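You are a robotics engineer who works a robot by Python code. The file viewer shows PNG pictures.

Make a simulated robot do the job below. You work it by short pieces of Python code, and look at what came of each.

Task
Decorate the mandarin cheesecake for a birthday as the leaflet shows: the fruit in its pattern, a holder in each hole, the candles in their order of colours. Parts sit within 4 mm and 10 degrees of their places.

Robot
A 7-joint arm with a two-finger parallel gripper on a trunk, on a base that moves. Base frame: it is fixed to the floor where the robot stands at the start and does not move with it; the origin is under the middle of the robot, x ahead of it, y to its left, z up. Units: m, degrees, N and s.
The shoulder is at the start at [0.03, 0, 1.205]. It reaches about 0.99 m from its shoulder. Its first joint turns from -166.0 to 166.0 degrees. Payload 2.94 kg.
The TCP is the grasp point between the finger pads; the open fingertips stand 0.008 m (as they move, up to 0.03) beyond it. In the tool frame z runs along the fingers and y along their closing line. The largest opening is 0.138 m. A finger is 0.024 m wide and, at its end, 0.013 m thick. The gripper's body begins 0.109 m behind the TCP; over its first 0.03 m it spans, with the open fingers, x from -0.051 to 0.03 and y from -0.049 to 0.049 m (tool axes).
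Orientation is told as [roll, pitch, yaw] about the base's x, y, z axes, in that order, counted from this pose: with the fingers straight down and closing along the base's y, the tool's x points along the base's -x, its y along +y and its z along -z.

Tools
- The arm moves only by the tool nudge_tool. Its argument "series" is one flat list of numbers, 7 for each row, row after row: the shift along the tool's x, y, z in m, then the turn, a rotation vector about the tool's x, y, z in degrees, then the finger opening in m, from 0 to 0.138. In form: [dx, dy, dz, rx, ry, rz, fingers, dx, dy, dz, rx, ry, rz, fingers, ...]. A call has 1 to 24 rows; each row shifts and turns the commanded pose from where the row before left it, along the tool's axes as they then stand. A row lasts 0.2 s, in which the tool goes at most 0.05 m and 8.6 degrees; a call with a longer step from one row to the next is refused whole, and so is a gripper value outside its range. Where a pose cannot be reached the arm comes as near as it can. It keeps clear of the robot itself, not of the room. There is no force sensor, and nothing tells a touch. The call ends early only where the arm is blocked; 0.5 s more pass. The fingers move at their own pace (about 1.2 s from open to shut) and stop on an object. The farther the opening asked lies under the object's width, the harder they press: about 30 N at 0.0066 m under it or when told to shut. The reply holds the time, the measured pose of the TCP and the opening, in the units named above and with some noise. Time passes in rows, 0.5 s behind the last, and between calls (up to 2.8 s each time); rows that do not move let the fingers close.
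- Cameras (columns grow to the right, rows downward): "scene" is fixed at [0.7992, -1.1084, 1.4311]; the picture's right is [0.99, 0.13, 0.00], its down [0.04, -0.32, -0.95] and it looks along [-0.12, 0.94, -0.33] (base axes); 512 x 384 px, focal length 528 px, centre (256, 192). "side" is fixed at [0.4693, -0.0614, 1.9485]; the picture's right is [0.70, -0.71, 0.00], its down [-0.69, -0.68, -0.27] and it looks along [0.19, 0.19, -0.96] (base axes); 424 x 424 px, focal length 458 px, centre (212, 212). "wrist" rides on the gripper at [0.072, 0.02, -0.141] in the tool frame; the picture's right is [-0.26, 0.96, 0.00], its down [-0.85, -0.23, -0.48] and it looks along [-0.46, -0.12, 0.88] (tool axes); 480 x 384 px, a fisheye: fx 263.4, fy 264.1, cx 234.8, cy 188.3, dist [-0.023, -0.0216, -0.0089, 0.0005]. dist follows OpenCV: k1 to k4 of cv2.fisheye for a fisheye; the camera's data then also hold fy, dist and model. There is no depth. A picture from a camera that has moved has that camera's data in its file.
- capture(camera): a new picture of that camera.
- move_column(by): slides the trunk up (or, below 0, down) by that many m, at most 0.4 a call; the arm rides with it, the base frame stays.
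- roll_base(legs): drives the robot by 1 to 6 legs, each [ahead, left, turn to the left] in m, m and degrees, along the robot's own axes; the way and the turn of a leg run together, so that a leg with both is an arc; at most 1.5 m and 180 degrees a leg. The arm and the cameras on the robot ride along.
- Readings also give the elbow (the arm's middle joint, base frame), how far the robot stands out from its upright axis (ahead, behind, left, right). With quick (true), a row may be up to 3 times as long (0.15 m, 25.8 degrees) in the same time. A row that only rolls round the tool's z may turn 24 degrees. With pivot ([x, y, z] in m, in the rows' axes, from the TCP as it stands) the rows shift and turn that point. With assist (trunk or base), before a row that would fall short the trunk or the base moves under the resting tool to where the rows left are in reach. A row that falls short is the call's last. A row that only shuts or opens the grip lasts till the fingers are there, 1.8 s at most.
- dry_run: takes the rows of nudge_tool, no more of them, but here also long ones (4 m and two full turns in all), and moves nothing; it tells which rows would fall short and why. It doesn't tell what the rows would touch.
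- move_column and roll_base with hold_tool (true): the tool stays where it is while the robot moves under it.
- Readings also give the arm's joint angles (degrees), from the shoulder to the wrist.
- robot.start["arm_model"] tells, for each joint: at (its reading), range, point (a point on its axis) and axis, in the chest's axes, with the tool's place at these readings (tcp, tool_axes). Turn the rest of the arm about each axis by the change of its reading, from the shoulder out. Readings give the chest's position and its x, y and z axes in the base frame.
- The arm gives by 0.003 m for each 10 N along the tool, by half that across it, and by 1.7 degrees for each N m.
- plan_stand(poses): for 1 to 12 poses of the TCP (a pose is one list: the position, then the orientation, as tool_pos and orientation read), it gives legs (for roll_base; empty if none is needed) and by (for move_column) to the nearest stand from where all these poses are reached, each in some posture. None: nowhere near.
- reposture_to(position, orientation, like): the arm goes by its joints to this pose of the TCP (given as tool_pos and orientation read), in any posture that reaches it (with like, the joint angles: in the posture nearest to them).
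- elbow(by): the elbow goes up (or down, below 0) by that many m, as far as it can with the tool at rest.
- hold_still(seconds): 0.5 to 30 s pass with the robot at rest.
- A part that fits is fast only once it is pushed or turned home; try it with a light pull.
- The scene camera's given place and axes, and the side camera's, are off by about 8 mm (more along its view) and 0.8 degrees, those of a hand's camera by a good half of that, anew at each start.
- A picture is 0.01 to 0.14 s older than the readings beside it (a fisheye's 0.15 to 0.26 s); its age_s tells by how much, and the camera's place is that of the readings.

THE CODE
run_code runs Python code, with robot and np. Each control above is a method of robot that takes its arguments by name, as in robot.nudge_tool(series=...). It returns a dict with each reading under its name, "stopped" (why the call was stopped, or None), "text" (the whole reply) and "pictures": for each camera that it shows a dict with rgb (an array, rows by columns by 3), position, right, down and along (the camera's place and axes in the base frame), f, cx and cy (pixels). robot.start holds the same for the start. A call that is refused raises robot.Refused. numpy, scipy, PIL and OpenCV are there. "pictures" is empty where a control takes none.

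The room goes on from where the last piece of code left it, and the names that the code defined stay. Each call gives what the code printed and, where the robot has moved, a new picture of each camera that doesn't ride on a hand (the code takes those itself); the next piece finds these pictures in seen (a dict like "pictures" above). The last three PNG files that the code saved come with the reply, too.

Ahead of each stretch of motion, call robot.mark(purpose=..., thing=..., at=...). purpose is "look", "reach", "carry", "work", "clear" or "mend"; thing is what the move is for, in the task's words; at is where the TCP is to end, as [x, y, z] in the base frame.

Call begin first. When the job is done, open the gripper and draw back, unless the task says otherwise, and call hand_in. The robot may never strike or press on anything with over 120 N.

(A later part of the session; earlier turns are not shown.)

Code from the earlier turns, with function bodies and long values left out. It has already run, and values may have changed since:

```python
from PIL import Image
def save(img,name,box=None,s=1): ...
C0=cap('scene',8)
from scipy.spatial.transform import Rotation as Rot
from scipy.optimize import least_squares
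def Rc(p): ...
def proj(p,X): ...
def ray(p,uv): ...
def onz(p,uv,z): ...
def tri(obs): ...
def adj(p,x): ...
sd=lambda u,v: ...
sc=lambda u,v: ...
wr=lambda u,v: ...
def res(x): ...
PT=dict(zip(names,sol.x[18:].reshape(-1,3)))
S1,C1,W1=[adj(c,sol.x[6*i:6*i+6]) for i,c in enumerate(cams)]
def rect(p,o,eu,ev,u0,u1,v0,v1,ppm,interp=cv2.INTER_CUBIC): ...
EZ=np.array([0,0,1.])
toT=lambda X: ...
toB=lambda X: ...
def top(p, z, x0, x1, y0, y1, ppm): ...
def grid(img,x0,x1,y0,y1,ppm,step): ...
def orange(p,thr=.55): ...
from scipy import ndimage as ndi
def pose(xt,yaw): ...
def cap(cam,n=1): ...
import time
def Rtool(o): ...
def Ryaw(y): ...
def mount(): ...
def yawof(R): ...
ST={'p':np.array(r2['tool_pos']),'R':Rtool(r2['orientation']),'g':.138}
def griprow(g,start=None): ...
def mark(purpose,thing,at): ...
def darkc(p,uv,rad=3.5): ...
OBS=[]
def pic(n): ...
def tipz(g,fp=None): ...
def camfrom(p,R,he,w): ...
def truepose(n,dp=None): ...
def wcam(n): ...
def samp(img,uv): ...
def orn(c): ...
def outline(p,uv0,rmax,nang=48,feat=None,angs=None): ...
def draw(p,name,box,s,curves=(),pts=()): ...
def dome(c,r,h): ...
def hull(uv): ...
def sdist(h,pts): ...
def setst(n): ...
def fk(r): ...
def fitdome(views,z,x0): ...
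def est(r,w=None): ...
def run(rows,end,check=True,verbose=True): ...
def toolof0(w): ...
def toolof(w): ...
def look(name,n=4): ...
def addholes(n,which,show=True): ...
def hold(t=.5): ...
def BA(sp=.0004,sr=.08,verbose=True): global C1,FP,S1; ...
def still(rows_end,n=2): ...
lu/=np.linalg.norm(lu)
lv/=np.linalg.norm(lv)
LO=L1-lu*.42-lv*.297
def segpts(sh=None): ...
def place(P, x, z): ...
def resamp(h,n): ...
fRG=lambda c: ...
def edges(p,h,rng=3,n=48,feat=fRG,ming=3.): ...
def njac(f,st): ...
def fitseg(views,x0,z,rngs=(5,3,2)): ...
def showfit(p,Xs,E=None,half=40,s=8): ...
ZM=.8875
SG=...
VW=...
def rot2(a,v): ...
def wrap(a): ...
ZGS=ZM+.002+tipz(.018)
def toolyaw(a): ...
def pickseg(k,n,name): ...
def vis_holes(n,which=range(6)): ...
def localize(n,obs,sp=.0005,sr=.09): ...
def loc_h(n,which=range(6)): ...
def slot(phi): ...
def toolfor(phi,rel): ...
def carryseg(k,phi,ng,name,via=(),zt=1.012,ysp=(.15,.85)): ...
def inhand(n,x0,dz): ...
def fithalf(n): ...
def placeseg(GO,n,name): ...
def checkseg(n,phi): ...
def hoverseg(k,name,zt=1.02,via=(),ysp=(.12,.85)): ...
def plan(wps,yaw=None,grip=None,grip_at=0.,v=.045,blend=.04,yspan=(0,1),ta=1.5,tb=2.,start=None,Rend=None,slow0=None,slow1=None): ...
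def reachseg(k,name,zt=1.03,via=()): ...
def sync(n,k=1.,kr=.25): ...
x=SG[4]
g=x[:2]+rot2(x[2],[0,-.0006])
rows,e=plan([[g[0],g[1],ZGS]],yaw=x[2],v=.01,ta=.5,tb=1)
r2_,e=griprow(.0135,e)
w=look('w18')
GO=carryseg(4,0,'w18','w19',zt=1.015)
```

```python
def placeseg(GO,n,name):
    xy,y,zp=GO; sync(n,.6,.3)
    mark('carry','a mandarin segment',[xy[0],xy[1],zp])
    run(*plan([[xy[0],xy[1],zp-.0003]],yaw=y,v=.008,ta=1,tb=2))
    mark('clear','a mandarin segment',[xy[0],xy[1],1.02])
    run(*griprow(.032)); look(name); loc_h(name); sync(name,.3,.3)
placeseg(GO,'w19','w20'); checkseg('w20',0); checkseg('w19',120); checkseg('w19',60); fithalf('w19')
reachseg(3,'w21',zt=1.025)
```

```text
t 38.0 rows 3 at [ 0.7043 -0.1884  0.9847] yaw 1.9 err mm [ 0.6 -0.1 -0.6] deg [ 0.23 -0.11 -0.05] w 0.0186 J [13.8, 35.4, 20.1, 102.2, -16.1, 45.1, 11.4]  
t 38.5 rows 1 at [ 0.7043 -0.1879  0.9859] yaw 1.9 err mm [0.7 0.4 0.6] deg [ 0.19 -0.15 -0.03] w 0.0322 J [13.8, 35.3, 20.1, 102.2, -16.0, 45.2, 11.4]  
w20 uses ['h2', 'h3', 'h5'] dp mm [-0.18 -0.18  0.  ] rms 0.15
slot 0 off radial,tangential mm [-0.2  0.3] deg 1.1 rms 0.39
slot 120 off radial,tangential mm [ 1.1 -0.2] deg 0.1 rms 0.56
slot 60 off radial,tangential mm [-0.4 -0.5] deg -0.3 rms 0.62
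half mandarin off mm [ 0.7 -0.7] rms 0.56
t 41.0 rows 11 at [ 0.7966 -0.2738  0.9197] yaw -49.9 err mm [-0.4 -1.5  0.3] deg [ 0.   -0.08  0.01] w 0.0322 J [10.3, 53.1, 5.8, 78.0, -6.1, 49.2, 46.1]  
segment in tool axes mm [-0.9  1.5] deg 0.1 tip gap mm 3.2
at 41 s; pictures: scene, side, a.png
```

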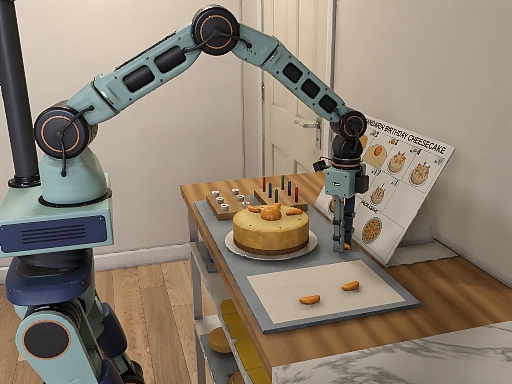

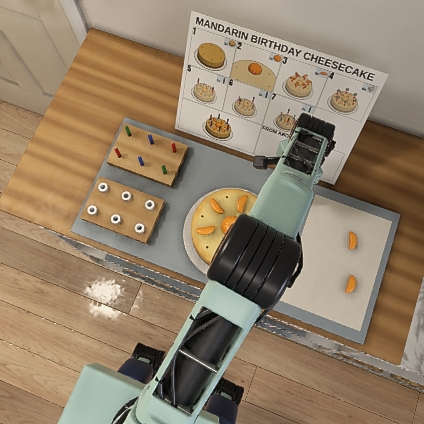

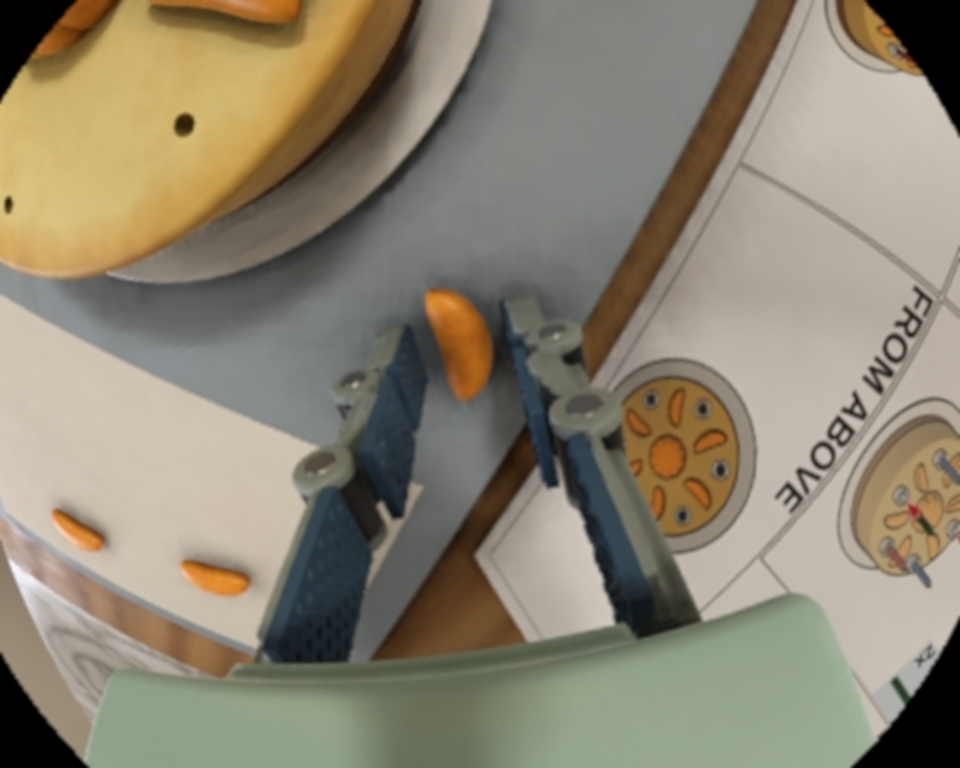

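```python
run(*griprow(.0135)); w=look('w22'); assert .016<w['g']<.021; sync('w22',.4,.3)
GO=carryseg(3,300,'w22','w23',zt=1.015)
```

```text
t 42.0 rows 1 at [ 0.7968 -0.2735  0.9189] yaw -49.9 err mm [-0.2 -1.2 -0.5] deg [-0.1  -0.07 -0.01] w 0.0183 J [10.2, 53.1, 5.7, 78.1, -6.1, 49.1, 46.2]  
in hand [-0.25  0.49] -0.7 rms 0.48
t 44.1 rows 10 at [ 0.6754 -0.2394  0.9927] yaw -59.0 err mm [ 0.9 -0.5 -1.1] deg [0.18 0.08 0.14] w 0.0183 J [9.0, 29.8, 5.4, 107.7, -3.8, 42.7, 56.6]  
w23 uses ['h0', 'h1', 'h3', 'h4'] dp mm [-0.44  0.38  0.28] rms 0.37
in hand [-0.21  0.43] -1.4 rms 0.57
to go mm [-0.1  0.1 -7.4] deg 0.6
at 44 s; pictures: scene, side, b.png, a.png
```

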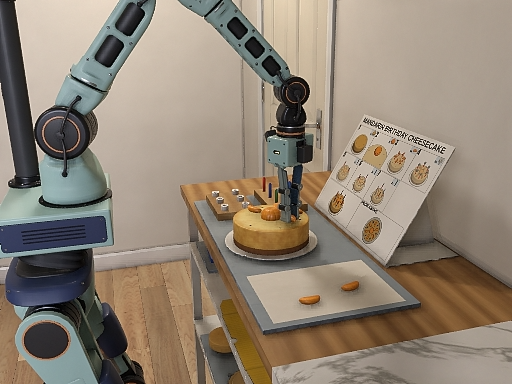

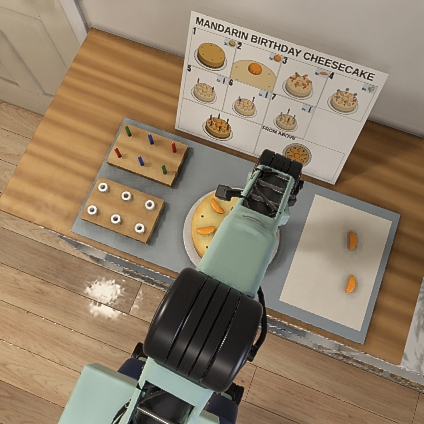

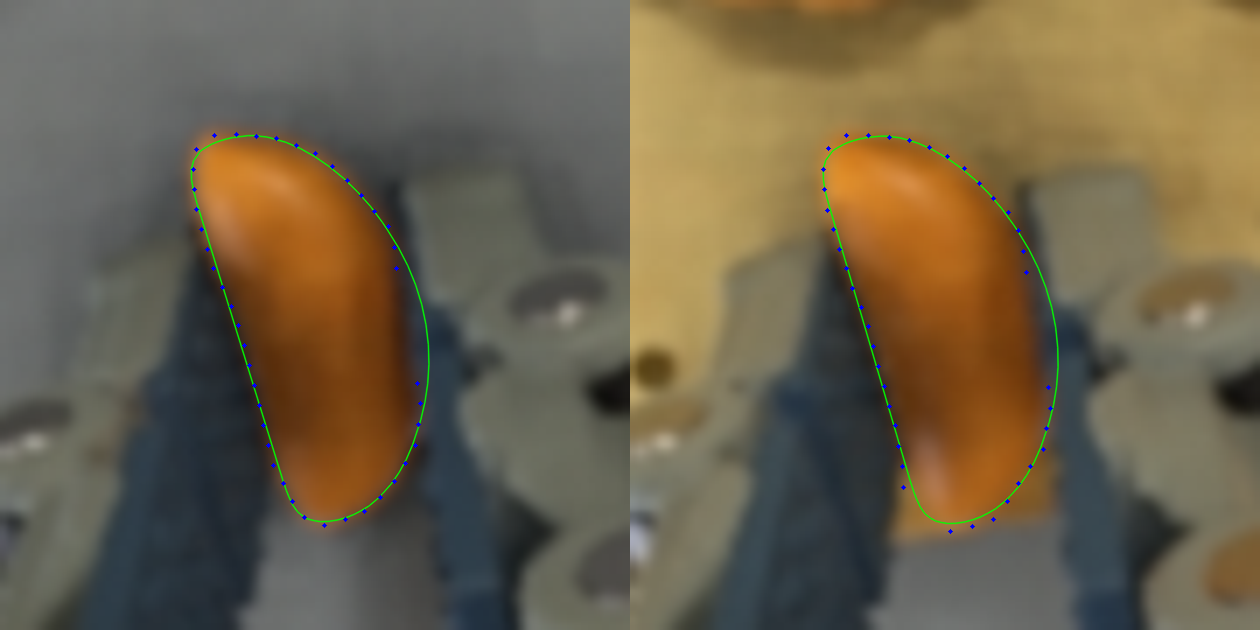

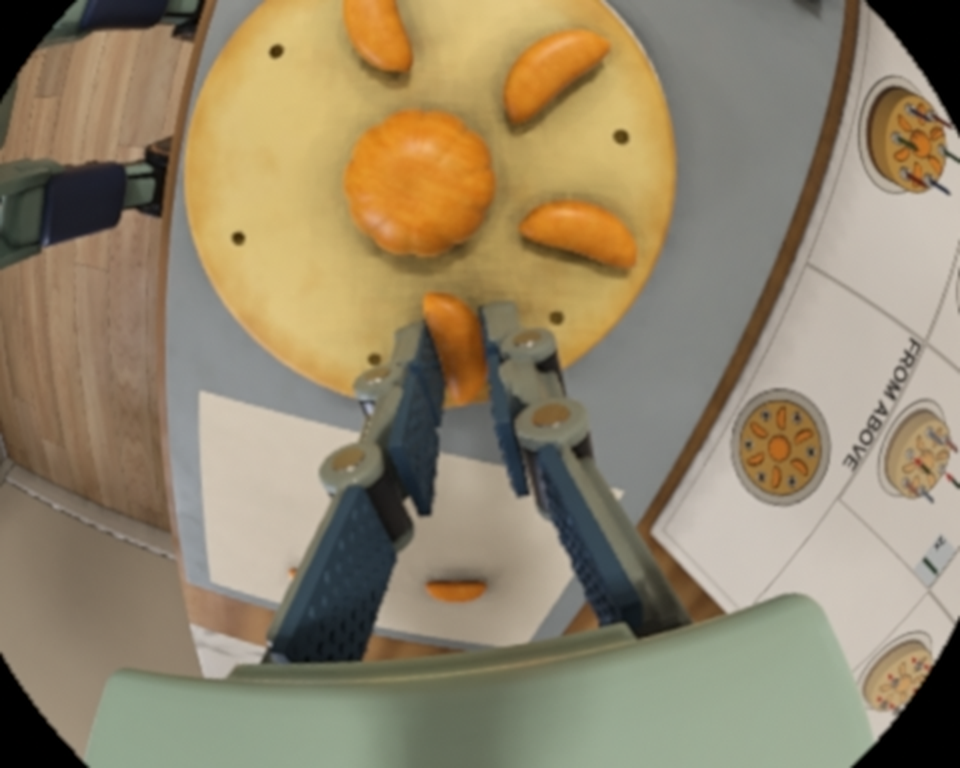

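```python
placeseg(GO,'w23','w24'); checkseg('w24',300); checkseg('w23',0)
reachseg(6,'w25',zt=1.025)
```

```text
t 45.0 rows 3 at [ 0.675  -0.2387  0.9845] yaw -58.5 err mm [ 0.5  0.1 -0.9] deg [ 0.07  0.12 -0.16] w 0.0183 J [8.9, 30.7, 5.4, 107.9, -4.0, 41.7, 56.4]  
t 45.6 rows 1 at [ 0.6756 -0.2383  0.9854] yaw -58.5 err mm [ 1.1  0.6 -0.1] deg [ 0.06  0.07 -0.11] w 0.0319 J [8.8, 30.6, 5.4, 107.8, -4.0, 41.8, 56.4]  
w24 uses ['h0', 'h3', 'h4'] dp mm [0.   0.35 0.07] rms 0.35
slot 300 off radial,tangential mm [-0.7  1.1] deg 0.4 rms 0.47
slot 0 off radial,tangential mm [-0.1  0.4] deg 0.6 rms 0.52
t 48.2 rows 12 at [ 0.6325 -0.4865  0.9188] yaw -0.0 err mm [ 0.3 -0.9 -0.6] deg [-0.06  0.11 -0.02] w 0.0319 J [43.4, 44.0, 13.2, 98.3, -14.6, 39.5, -23.4]  
segment in tool axes mm [-2.1  2.2] deg 179.7 tip gap mm 2.5
at 48 s; pictures: scene, side, a.png
```

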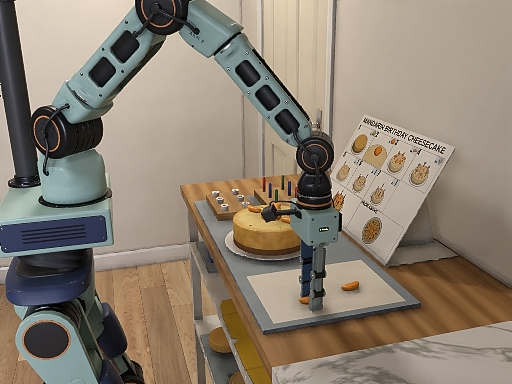

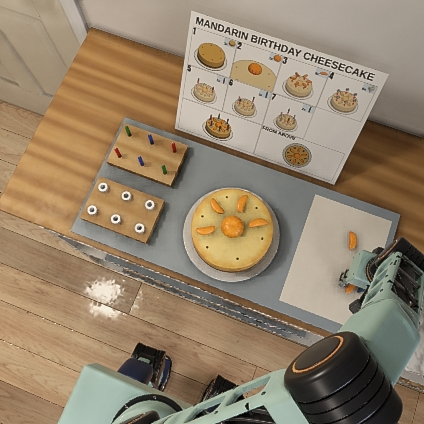

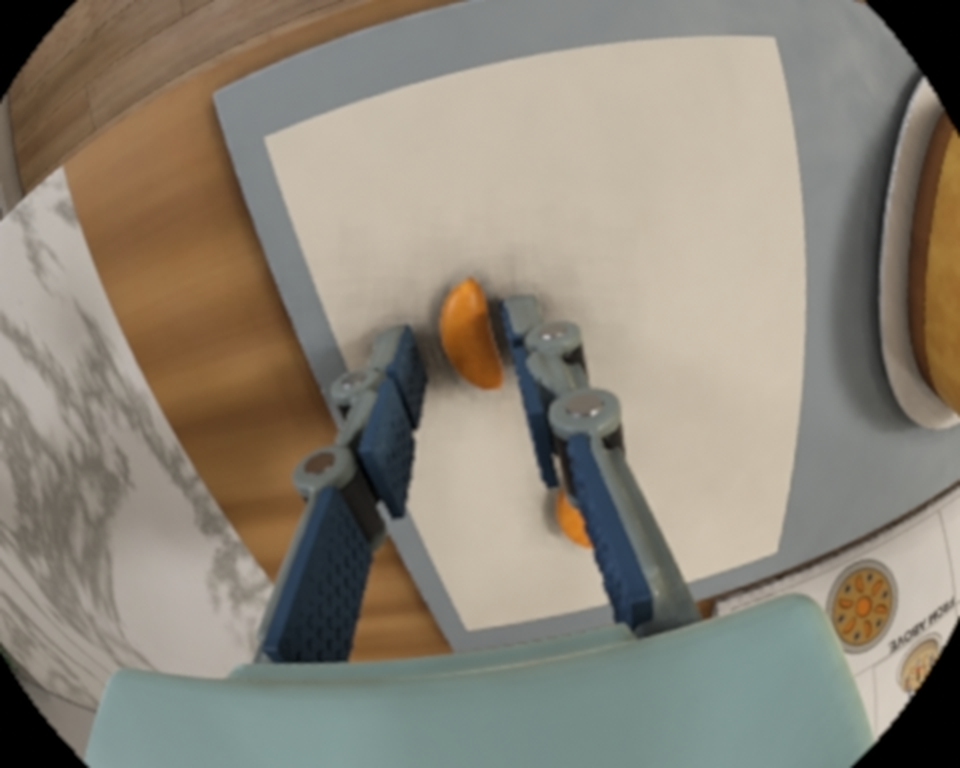

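```python
run(*griprow(.0135)); w=look('w26'); assert .016<w['g']<.021; sync('w26',.4,.3)
GO=carryseg(6,180,'w26','w27',zt=1.018)
```

```text
t 49.2 rows 1 at [ 0.633  -0.4866  0.9186] yaw 0.1 err mm [ 0.8 -1.  -0.8] deg [-0.02 -0.15  0.08] w 0.0184 J [43.5, 44.0, 13.3, 98.4, -14.6, 39.2, -23.5]  
in hand [-0.32 -0.66] 178.8 rms 0.47
t 52.3 rows 15 at [ 0.5871 -0.1898  0.9933] yaw 1.5 err mm [-0.3 -1.  -0.5] deg [0.01 0.2  0.04] w 0.0184 J [17.9, 20.7, 22.0, 125.7, -13.0, 35.9, 11.0]  
w27 uses ['h1', 'h4', 'h5'] dp mm [0.16 0.23 0.18] rms 0.41
in hand [-0.65 -0.81] 178.1 rms 0.91
to go mm [ 1.   1.6 -8.1] deg 0.6
at 52 s; pictures: scene, side, b.png, a.png
```

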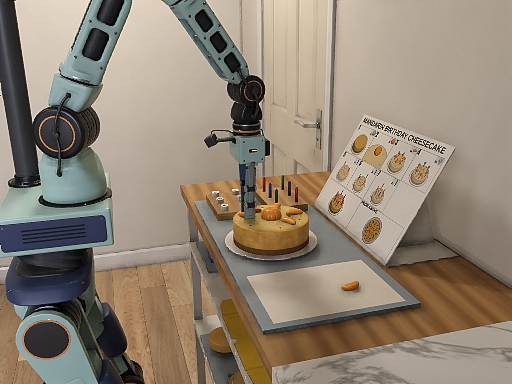

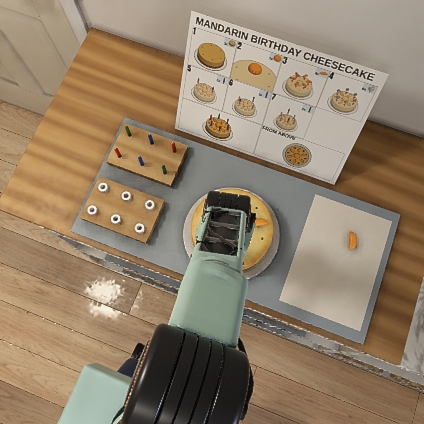

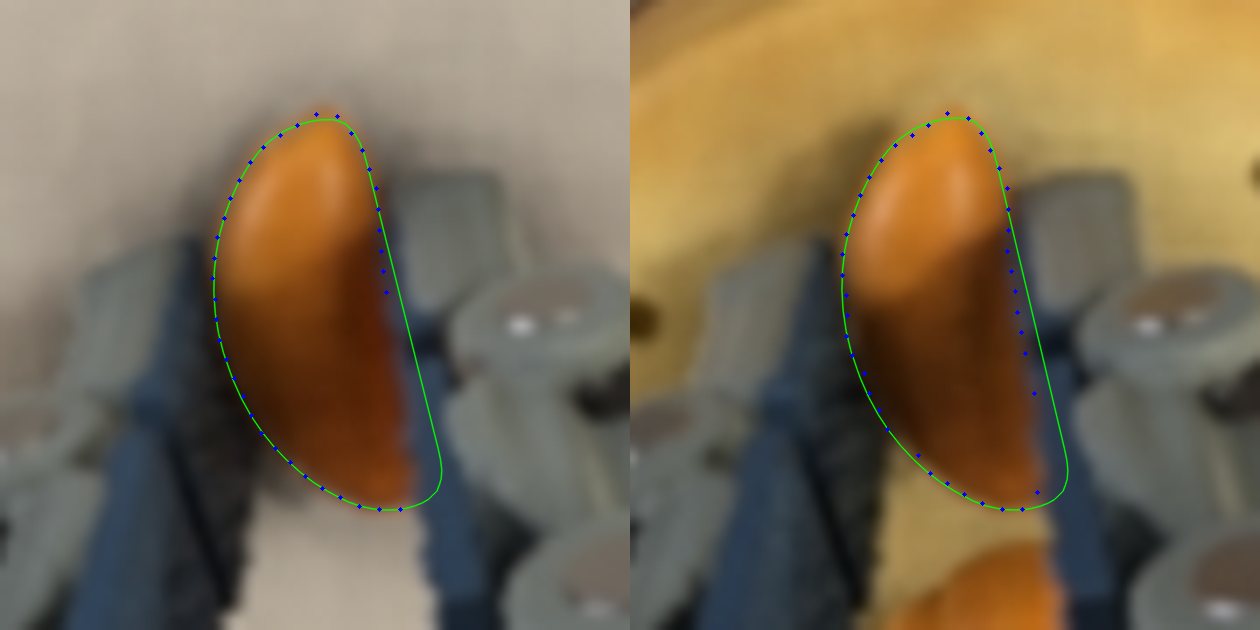

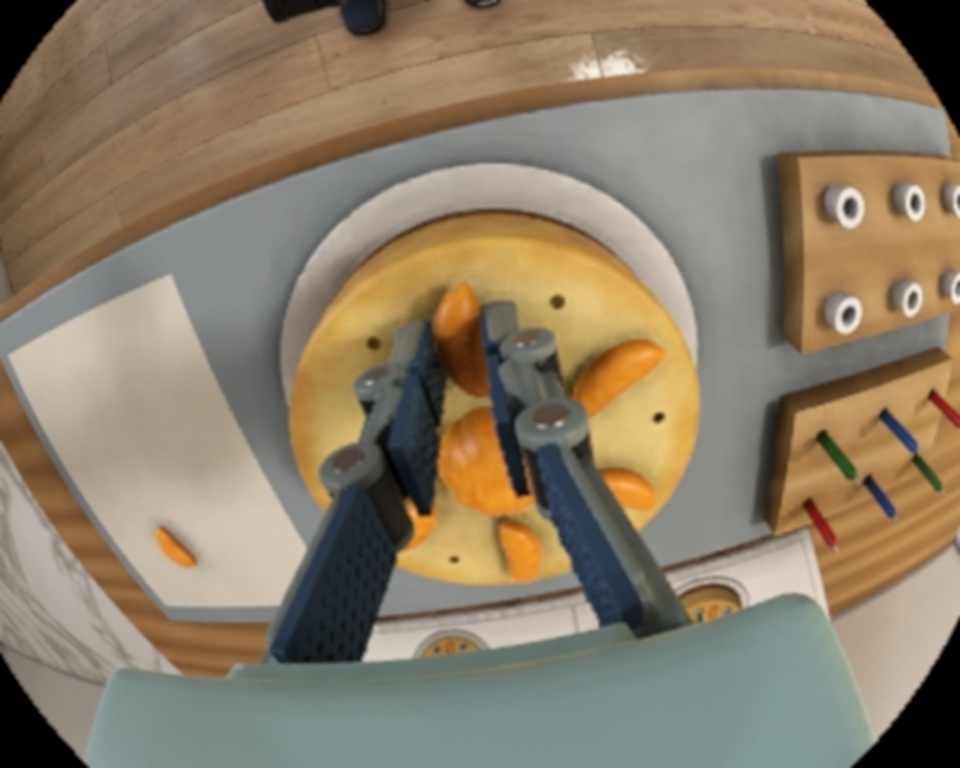

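```python
placeseg(GO,'w27','w28'); checkseg('w28',180)
reachseg(5,'w29',zt=1.028)
```

```text
t 53.2 rows 3 at [ 0.5875 -0.1888  0.9854] yaw 2.0 err mm [-0.3 -0.2 -0.1] deg [ 0.06  0.15 -0.06] w 0.0184 J [17.2, 21.8, 21.6, 125.9, -13.9, 34.6, 11.6]  
t 53.8 rows 1 at [ 0.5875 -0.1887  0.9854] yaw 2.0 err mm [-0.2 -0.1 -0.1] deg [ 0.05  0.15 -0.06] w 0.0318 J [17.2, 21.8, 21.6, 125.9, -13.9, 34.6, 11.6]  
w28 uses ['h1', 'h5'] dp mm [-0.09  0.28  0.19] rms 0.34
slot 180 off radial,tangential mm [ 1.4 -0.5] deg 0.7 rms 0.35
t 56.8 rows 13 at [ 0.7332 -0.46    0.9195] yaw 17.0 err mm [ 1.3 -0.6  0.1] deg [-0.18 -0.04  0.23] w 0.0318 J [37.0, 53.4, 17.9, 79.9, -19.1, 49.6, -31.3]  
segment in tool axes mm [-0.8  0.7] deg 179.2 tip gap mm 3.1
at 57 s; pictures: scene, side, a.png
```

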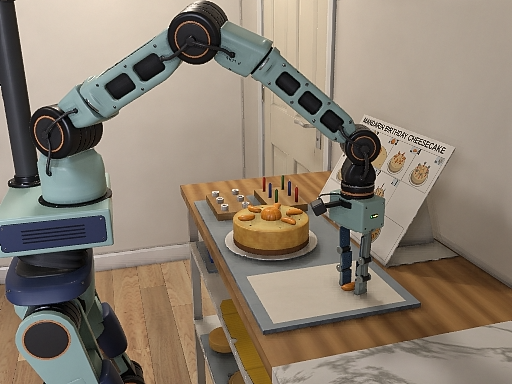

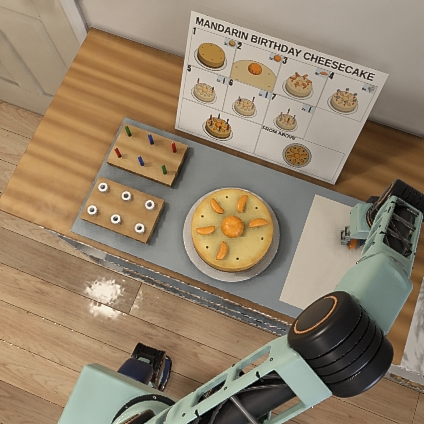

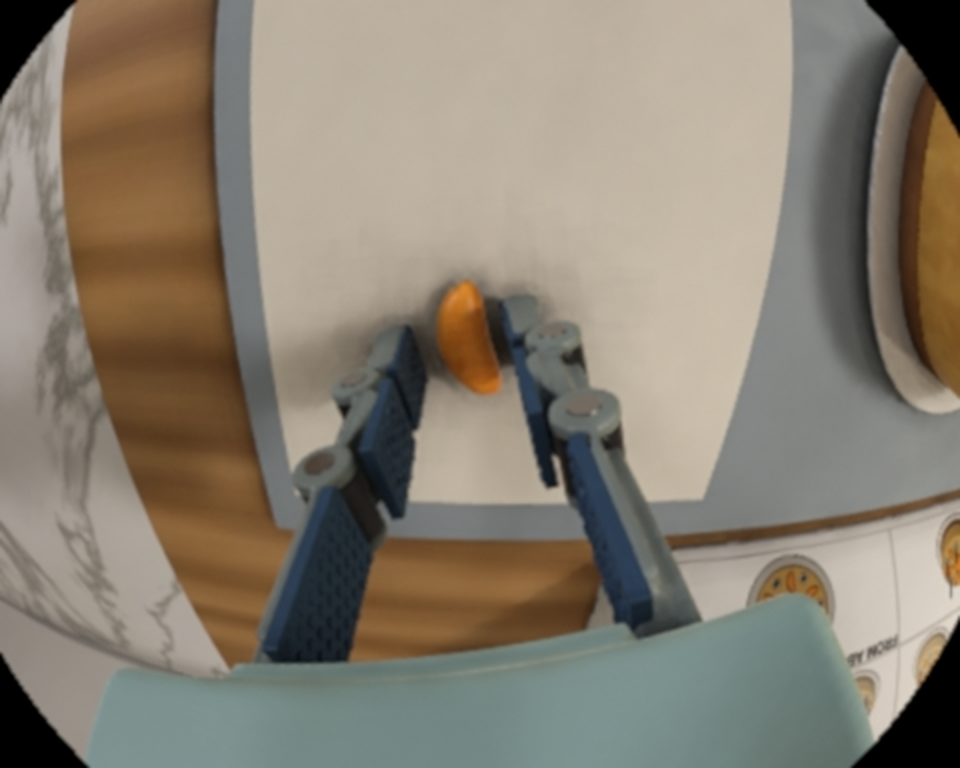

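```python
run(*griprow(.0135)); w=look('w30'); assert .016<w['g']<.021; sync('w30',.4,.3)
GO=carryseg(5,240,'w30','w31',zt=1.018)
```

```text
t 57.9 rows 1 at [ 0.7338 -0.4589  0.9186] yaw 17.0 err mm [ 1.9  0.5 -0.8] deg [-0.03 -0.12  0.23] w 0.0182 J [37.1, 53.5, 18.0, 79.9, -19.0, 49.5, -31.4]  
in hand [-1.4  -0.68] 178.5 rms 0.57
t 60.7 rows 13 at [ 0.618  -0.2347  0.9946] yaw 61.9 err mm [1.1 3.  0.9] deg [-0.15 -0.16  0.19] w 0.0182 J [33.6, 26.6, 34.1, 119.7, -23.1, 40.0, -47.1]  
w31 uses ['h0', 'h3', 'h4'] dp mm [-0.58 -0.37  0.08] rms 0.45
in hand [-1.52 -0.89] 177.5 rms 0.88
to go mm [-0.2 -2.  -9.3] deg 0.9
at 61 s; pictures: scene, side, b.png, a.png
```

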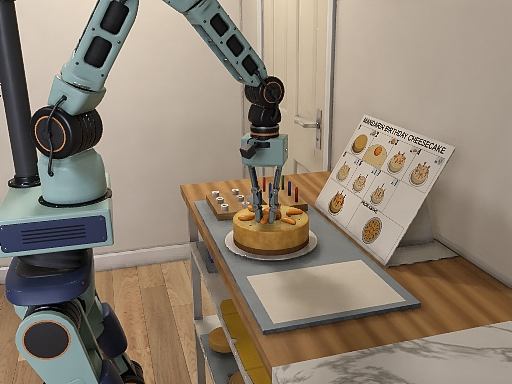

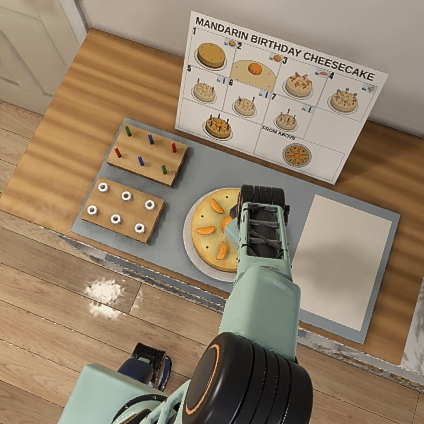

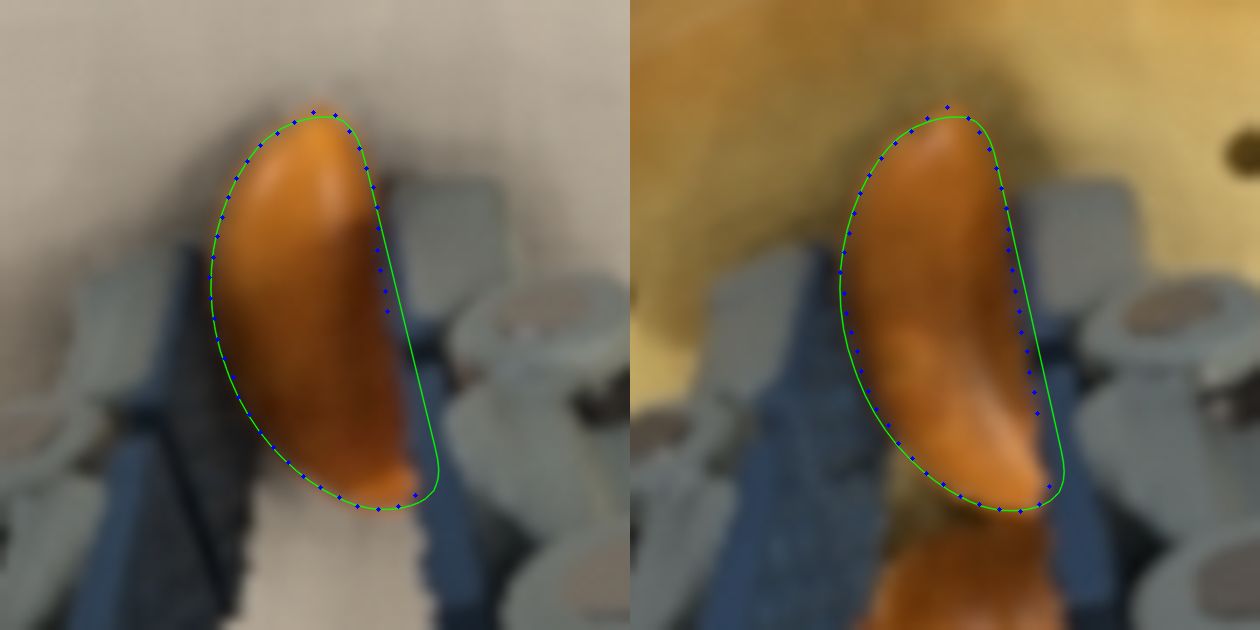

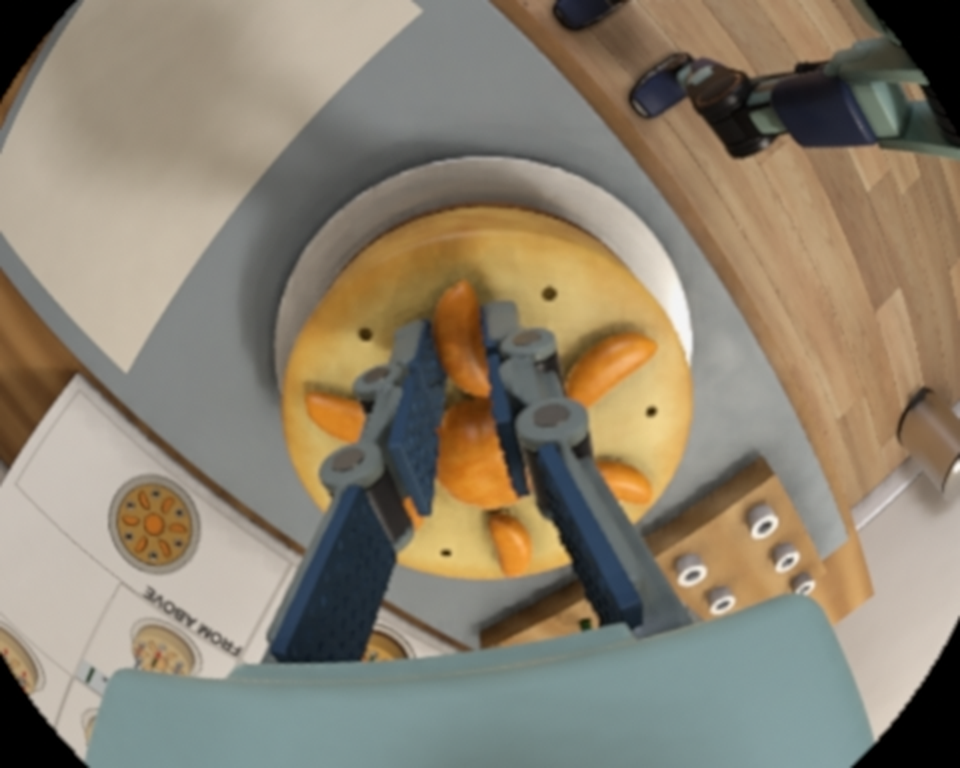

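```python
xy,y=toolfor(240,np.array([-.0014,-.0007,179.0])); GO=(xy,y,GO[2])
placeseg(GO,'w31','w32'); checkseg('w32',240); checkseg('w31',180)
def tiles(lst,name,cols=3):
    h=max(a.shape[0] for a in lst); w=max(a.shape[1] for a in lst); rows=(len(lst)+cols-1)//cols
    out=np.zeros((rows*h,cols*w,3),np.uint8)
    for i,a in enumerate(lst): out[i//cols*h:i//cols*h+a.shape[0],i%cols*w:i%cols*w+a.shape[1]]=a
    Image.fromarray(out).save(name)
def crop(c,X,half,s,curves=(),pts=()):
    u=proj(c,X)[0].astype(int); return draw(c,None,(u[0]-half,u[1]-half,u[0]+half,u[1]+half),s,curves,pts)
tiles([crop(wcam(n),PT[k],20,10,pts=[(proj(wcam(n),PT[k]),(255,0,0))]) for n,k in[('w11','C'),('w11','F'),('w13','C'),('w15','F'),('w19','C'),('w27','F')]],'a.png')
save(C0['rgb'],'b.png',(200,180,260,225),18)
```

```text
t 61.9 rows 3 at [ 0.6172 -0.2377  0.985 ] yaw 61.3 err mm [ 0.3 -0.1 -0.4] deg [-0.16 -0.18  0.05] w 0.0182 J [33.1, 27.6, 33.1, 120.0, -24.0, 38.7, -46.2]  
t 62.7 rows 1 at [ 0.6173 -0.2379  0.9855] yaw 61.3 err mm [ 0.4 -0.3  0.1] deg [-0.19 -0.22  0.05] w 0.0321 J [33.1, 27.5, 33.1, 120.0, -24.0, 38.7, -46.2]  
w32 uses ['h0', 'h4'] dp mm [-0.11  0.12  0.17] rms 0.20
slot 240 off radial,tangential mm [0.5 0.5] deg -0.1 rms 0.64
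slot 180 off radial,tangential mm [1.2 0.4] deg 1.0 rms 0.27
at 63 s; pictures: scene, side, a.png, b.png
```

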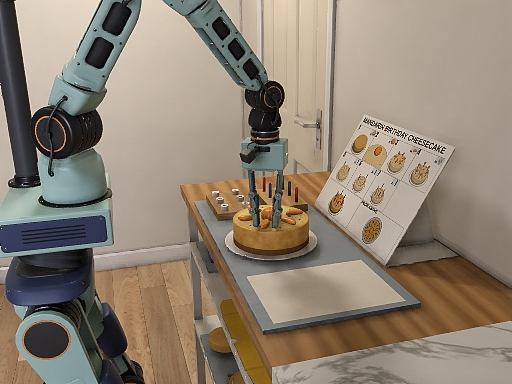

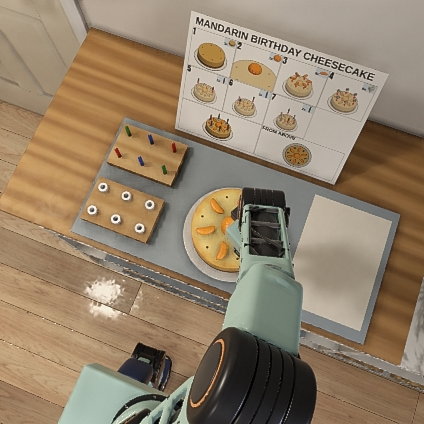

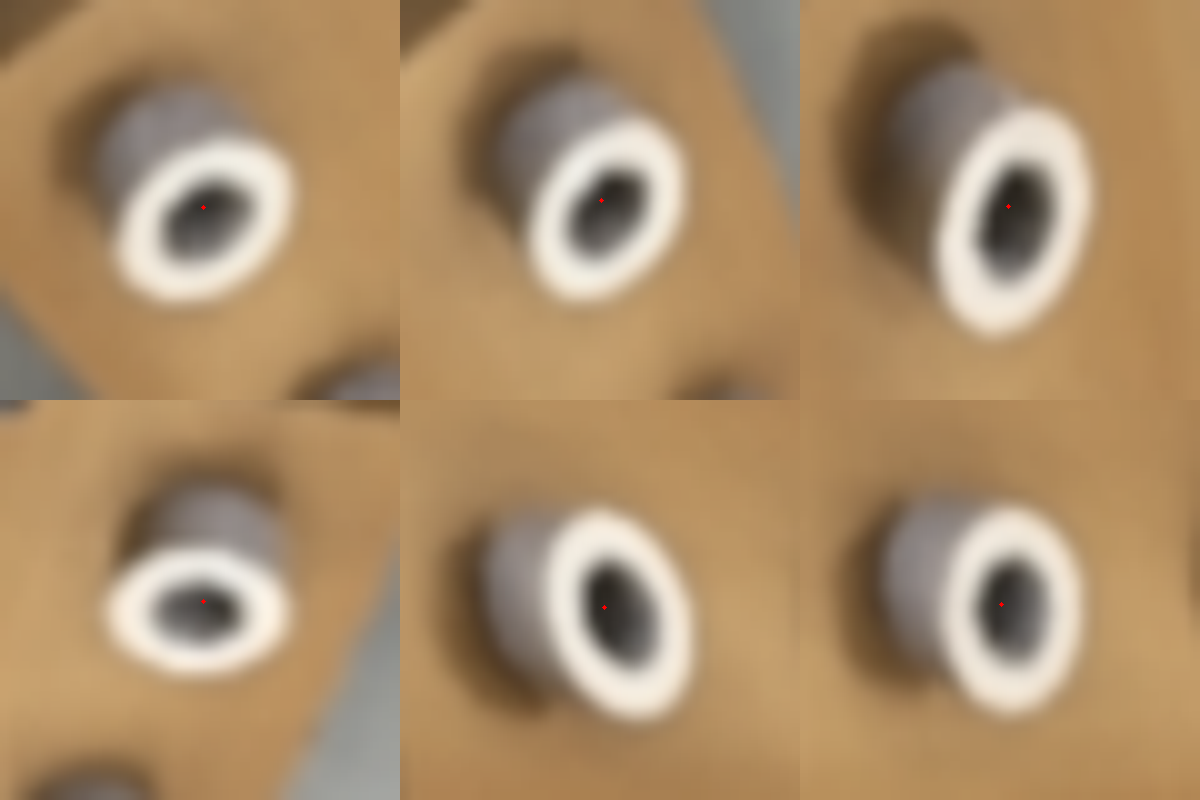

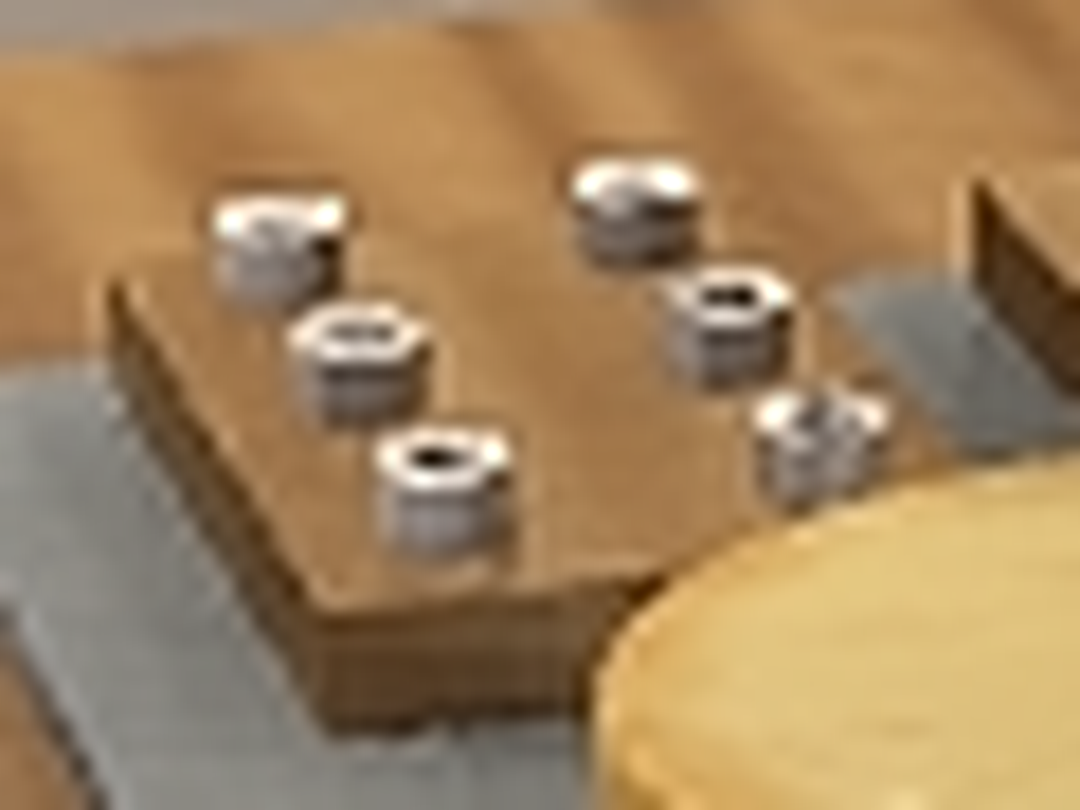

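```python
RO,RI=.0095,.0049
def circ(X,r,n=48,R=None):
    a=np.linspace(0,2*np.pi,n+1); P=np.c_[r*np.cos(a),r*np.sin(a),0*a]
    return X+(P if R is None else P@R.T)
def ringfit(c,X,free=False,angs=None,its=3,rng=.003):
    X=np.array(X,float); ro,ri=RO,RI
    A=np.linspace(0,2*np.pi,40,endpoint=False) if angs is None else angs
    for it in range(its):
        po=[];pi_=[]
        for a in A:
            d=np.array([np.cos(a),np.sin(a),0]); rr=np.arange(0,.0145,.00005); uv=proj(c,X+rr[:,None]*d); b=samp(c['rgb'],uv)[:,2]
            g=ndi.gaussian_filter1d(b,6,order=1,mode='nearest')
            r_=rng if it==0 else .0015
            m=np.abs(rr-ro)<r_; i=np.argmin(np.where(m,g,0)); 
            if -g[i]>.25: po.append((X+rr[i]*d)[:2])
            m=np.abs(rr-ri)<r_; i=np.argmax(np.where(m,g,0))
            if g[i]>.25: pi_.append((X+rr[i]*d)[:2])
        if len(po)<8 or len(pi_)<8: return None
        po=np.array(po);pi_=np.array(pi_)
        f=lambda x:np.r_[np.linalg.norm(po-x[:2],axis=1)-x[2],np.linalg.norm(pi_-x[:2],axis=1)-x[3],(x[2]-RO)*(0.01 if free else 5),(x[3]-RI)*(0.01 if free else 5)]*1e3
        s=least_squares(f,np.r_[X[:2],ro,ri],x_scale=.001,loss='soft_l1',f_scale=.15); X[:2]=s.x[:2]; ro,ri=s.x[2:]
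    return X,ro,ri,np.sqrt(np.mean(s.fun**2)),len(po)+len(pi_)
RF={}
for n in ['w0','w2','w7','w8','w9','w11','w12','w13','w14','w15','w16','w19','w20','w27','w28','w31','w32']:
    c=wcam(n)
    for k in 'ABCDEF':
        uv=proj(c,PT[k])[0]
        if not(12<uv[0]<468 and 12<uv[1]<322): continue
        q=ringfit(c,PT[k],True)
        if q and q[3]<.22 and q[4]>=76 and abs(q[1]-.0095)<.001 and abs(q[2]-.0048)<.001:
            RF[n,k]=proj(c,q[0])[0]; print(n,k,(toT(q[0]-PT[k])*1e3).round(1)[:2],round(q[1]*1e3,2),round(q[2]*1e3,2),round(q[3],2))
```

```text
at 63 s; pictures: none, as the robot has not moved
```

```python
for n,k in[('w11','C'),('w11','F'),('w13','C'),('w15','F'),('w19','C'),('w27','F'),('w2','F')]:
    print(n,k,ringfit(wcam(n),PT[k],True))
ims=[]
for n,k in[('w11','C'),('w11','F'),('w13','C'),('w15','F'),('w19','C'),('w27','F')]:
    x=toT(PT[k]); bx=(x[0]-.02,x[0]+.02,x[1]-.02,x[1]+.02,10000); ims.append(grid(top(wcam(n),x[2],*bx),*bx,.005))
tiles(ims,'a.png')
```

```text
w11 C (array([0.5762, 0.2663, 0.9218]), np.float64(0.010815468903118526), np.float64(0.005396136317805244), np.float64(0.25165060706945763), 80)
w11 F (array([0.5209, 0.242 , 0.9217]), np.float64(0.01081014544679548), np.float64(0.005340394337418237), np.float64(0.32044450858946966), 80)
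w13 C (array([0.575 , 0.2658, 0.9218]), np.float64(0.010774961348580617), np.float64(0.005404545103870062), np.float64(0.21498735764303845), 80)
w15 F (array([0.521 , 0.2421, 0.9217]), np.float64(0.010820005321029348), np.float64(0.005197753704778425), np.float64(0.34709148343026197), 80)
w19 C (array([0.576 , 0.2666, 0.9218]), np.float64(0.010793258490519408), np.float64(0.0055773004568019655), np.float64(0.23021890857052044), 80)
w27 F (array([0.5216, 0.2422, 0.9217]), np.float64(0.010758311950005118), np.float64(0.005516868265308162), np.float64(0.1938100963546614), 80)
w2 F (array([0.5217, 0.2406, 0.9217]), np.float64(0.010902495941066301), np.float64(0.004524844017430013), np.float64(0.502599144571845), 80)
at 63 s; pictures: a.png
```

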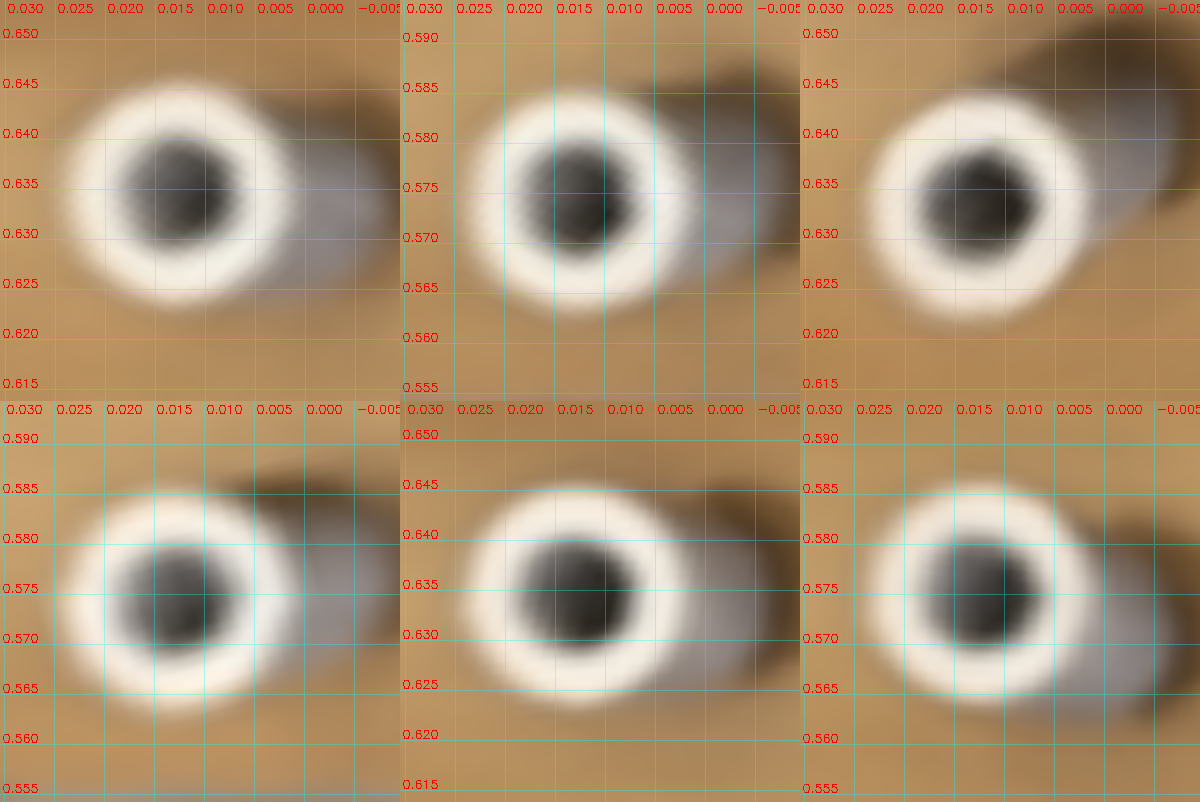

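```python
RO,RI=.0107,.0055
RF={}
for n in ['w0','w2','w7','w8','w9','w11','w12','w13','w14','w15','w16','w19','w20','w27','w28','w31','w32']:
    c=wcam(n)
    for k in 'ABCDEF':
        uv=proj(c,PT[k])[0]
        if not(14<uv[0]<466 and 14<uv[1]<318): continue
        q=ringfit(c,PT[k],True)
        if q and q[3]<.55 and q[4]>=76 and abs(q[1]-RO)<.0008 and abs(q[2]-RI)<.0011:
            RF[n,k]=proj(c,q[0])[0]
print(len(RF),sorted(RF))
OBS[:]=[o for o in OBS if not(o[1] in 'ABCDEF' and o[0][0]=='w')]
for (n,k),uv in RF.items(): OBS.append([n,k,uv,.3])
t=time.time(); s=BA(); print(time.time()-t)
for n in ['h0','h1','h2','h3','h4','h5','A','B','C','D','E','F','p0','p3']: print(n,toT(PT[n]))
```

```text
44 [('w0', 'C'), ('w0', 'D'), ('w0', 'E'), ('w0', 'F'), ('w11', 'B'), ('w11', 'C'), ('w11', 'E'), ('w11', 'F'), ('w12', 'B'), ('w12', 'C'), ('w12', 'E'), ('w12', 'F'), ('w13', 'B'), ('w13', 'C'), ('w14', 'B'), ('w14', 'C'), ('w15', 'E'), ('w15', 'F'), ('w16', 'E'), ('w16', 'F'), ('w19', 'C'), ('w2', 'A'), ('w2', 'B'), ('w2', 'C'), ('w2', 'D'), ('w2', 'E'), ('w2', 'F'), ('w20', 'C'), ('w27', 'B'), ('w27', 'C'), ('w27', 'E'), ('w27', 'F'), ('w28', 'B'), ('w28', 'C'), ('w28', 'E'), ('w28', 'F'), ('w31', 'C'), ('w7', 'B'), ('w7', 'C'), ('w7', 'E'), ('w7', 'F'), ('w8', 'B'), ('w8', 'C'), ('w8', 'F')]
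cost 46.921748395491875 {'side': 0.3, 'scene': 0.43, 'w0': 0.71, 'w2': 0.5, 'w3': 0.34, 'w6': 0.38, 'w7': 0.19, 'w8': 0.3, 'w9': 0.3, 'w11': 0.25, 'w12': 0.28, 'w13': 0.18, 'w15': 0.34, 'w16': 0.42, 'w19': 0.36, 'w20': 0.13, 'w23': 0.3, 'w24': 0.25, 'w27': 0.23, 'w28': 0.21, 'w31': 0.32, 'w32': 0.15, 'w14': 0.19, 'fing': 0.56, 'prior': 0.73, 'pose': 0.41, 'g': 0.17}
side [ 0.52  3.59 -2.71  0.36  0.28  0.41]
scene [ -2.2    7.5  -10.4    0.32   0.79   0.43]
he [ 4.08  2.46  0.64 -0.19 -0.22 -0.32]
FP [0.0687 0.037  0.03   0.012 ]
w0 [ 0.22  0.07  0.11  0.    0.01 -0.02]
w2 [-0.88  0.56  0.42 -0.01 -0.03  0.08]
w3 [-0.42  1.02  0.01  0.02  0.05  0.03]
w6 [ 1.13 -0.75  2.51  0.03 -0.01 -0.09]
w7 [ 0.05  0.07 -0.19 -0.01 -0.01 -0.01]
w8 [ 0.08  0.28 -0.34 -0.01 -0.01  0.  ]
w9 [ 0.4  -0.03  0.16 -0.01 -0.01 -0.  ]
w11 [-0.03 -0.24 -0.08 -0.    0.01  0.02]
w12 [-0.35 -0.07 -0.09  0.02  0.02  0.  ]
w13 [ 0.27  0.15 -0.06  0.01 -0.01 -0.03]
w14 [-0.02 -0.2  -0.1  -0.   -0.01  0.02]
w15 [-0.21 -0.39  0.13 -0.01  0.01  0.02]
w16 [ 0.01 -0.05 -0.63 -0.02 -0.01 -0.02]
w19 [-0.22 -0.46  0.07 -0.04  0.01  0.03]
w20 [ 0.1  -0.15 -0.07 -0.01 -0.01  0.02]
w23 [-0.4   0.17  0.22  0.01  0.02 -0.01]
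w24 [-0.01  0.3   0.01  0.01  0.   -0.01]
w27 [ 0.3   0.32  0.15  0.02 -0.   -0.  ]
w28 [-0.09  0.15  0.28  0.02 -0.    0.02]
w31 [-0.14 -0.34  0.03  0.03  0.    0.02]
w32 [ 0.1   0.18  0.14  0.01 -0.   -0.01]
13.116923809051514
h0 [ 0.7066 -0.1528  0.9545]
h1 [ 0.7068 -0.2238  0.9546]
h2 [ 0.6455 -0.2594  0.9545]
h3 [ 0.584  -0.2242  0.9544]
h4 [ 0.5837 -0.1534  0.9544]
h5 [ 0.645  -0.1177  0.9545]
A [0.6341 0.1312 0.9234]
B [0.6343 0.0712 0.9235]
C [0.6346 0.0112 0.9234]
D [0.5742 0.131  0.9234]
E [0.5744 0.0709 0.9235]
F [0.5747 0.011  0.9234]
p0 [ 0.8111 -0.3436  0.8877]
p3 [ 0.5413 -0.3437  0.8877]
at 63 s; pictures: none, as the robot has not moved
```

```python
CC=toT(np.mean([PT['h%d'%i] for i in range(6)],0)); ZC=CC[2]; ZH=.9234
# rack top corners seen in several pictures
c1=tri([(wcam('w11'),(650/2,435/2)),(wcam('w13'),(815/2,275/2)),(wcam('w27'),(802/2,350/2)),(wcam('w2'),(644/2.5,376/2.5))]); print(toT(c1))
c2=tri([(wcam('w11'),(792/2,313/2)),(wcam('w13'),(937/2,176/2)),(wcam('w27'),(796/2,155/2)),(wcam('w2'),(601/2.5,215/2.5)),(C1,(200+322/18,180+612/18))]); print(toT(c2))
ims=[]
for n,k in[('w11','C'),('w11','F'),('w13','C'),('w15','F'),('w19','C'),('w27','F')]:
    c=wcam(n); X=PT[k]
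    ims.append(crop(c,X,20,10,[(proj(c,circ(X,RO)),(255,0,0)),(proj(c,circ(X-EZ*.014,.009)),(0,255,0))]))
tiles(ims,'a.png')
c=wcam('w11'); save(c['rgb'],'b.png',(310,140,450,300),7)
# the leaflet's holder icon
tiles([np.clip(rect(q,LO,lu,lv,.31,.42,.025,.115,5000),0,255).astype(np.uint8) for q in(S1,C1)],'c.png',2)
```

```text
[ 0.6581 -0.0129  0.9097]
[ 0.5504 -0.0121  0.9074]
at 63 s; pictures: a.png, b.png, c.png
```

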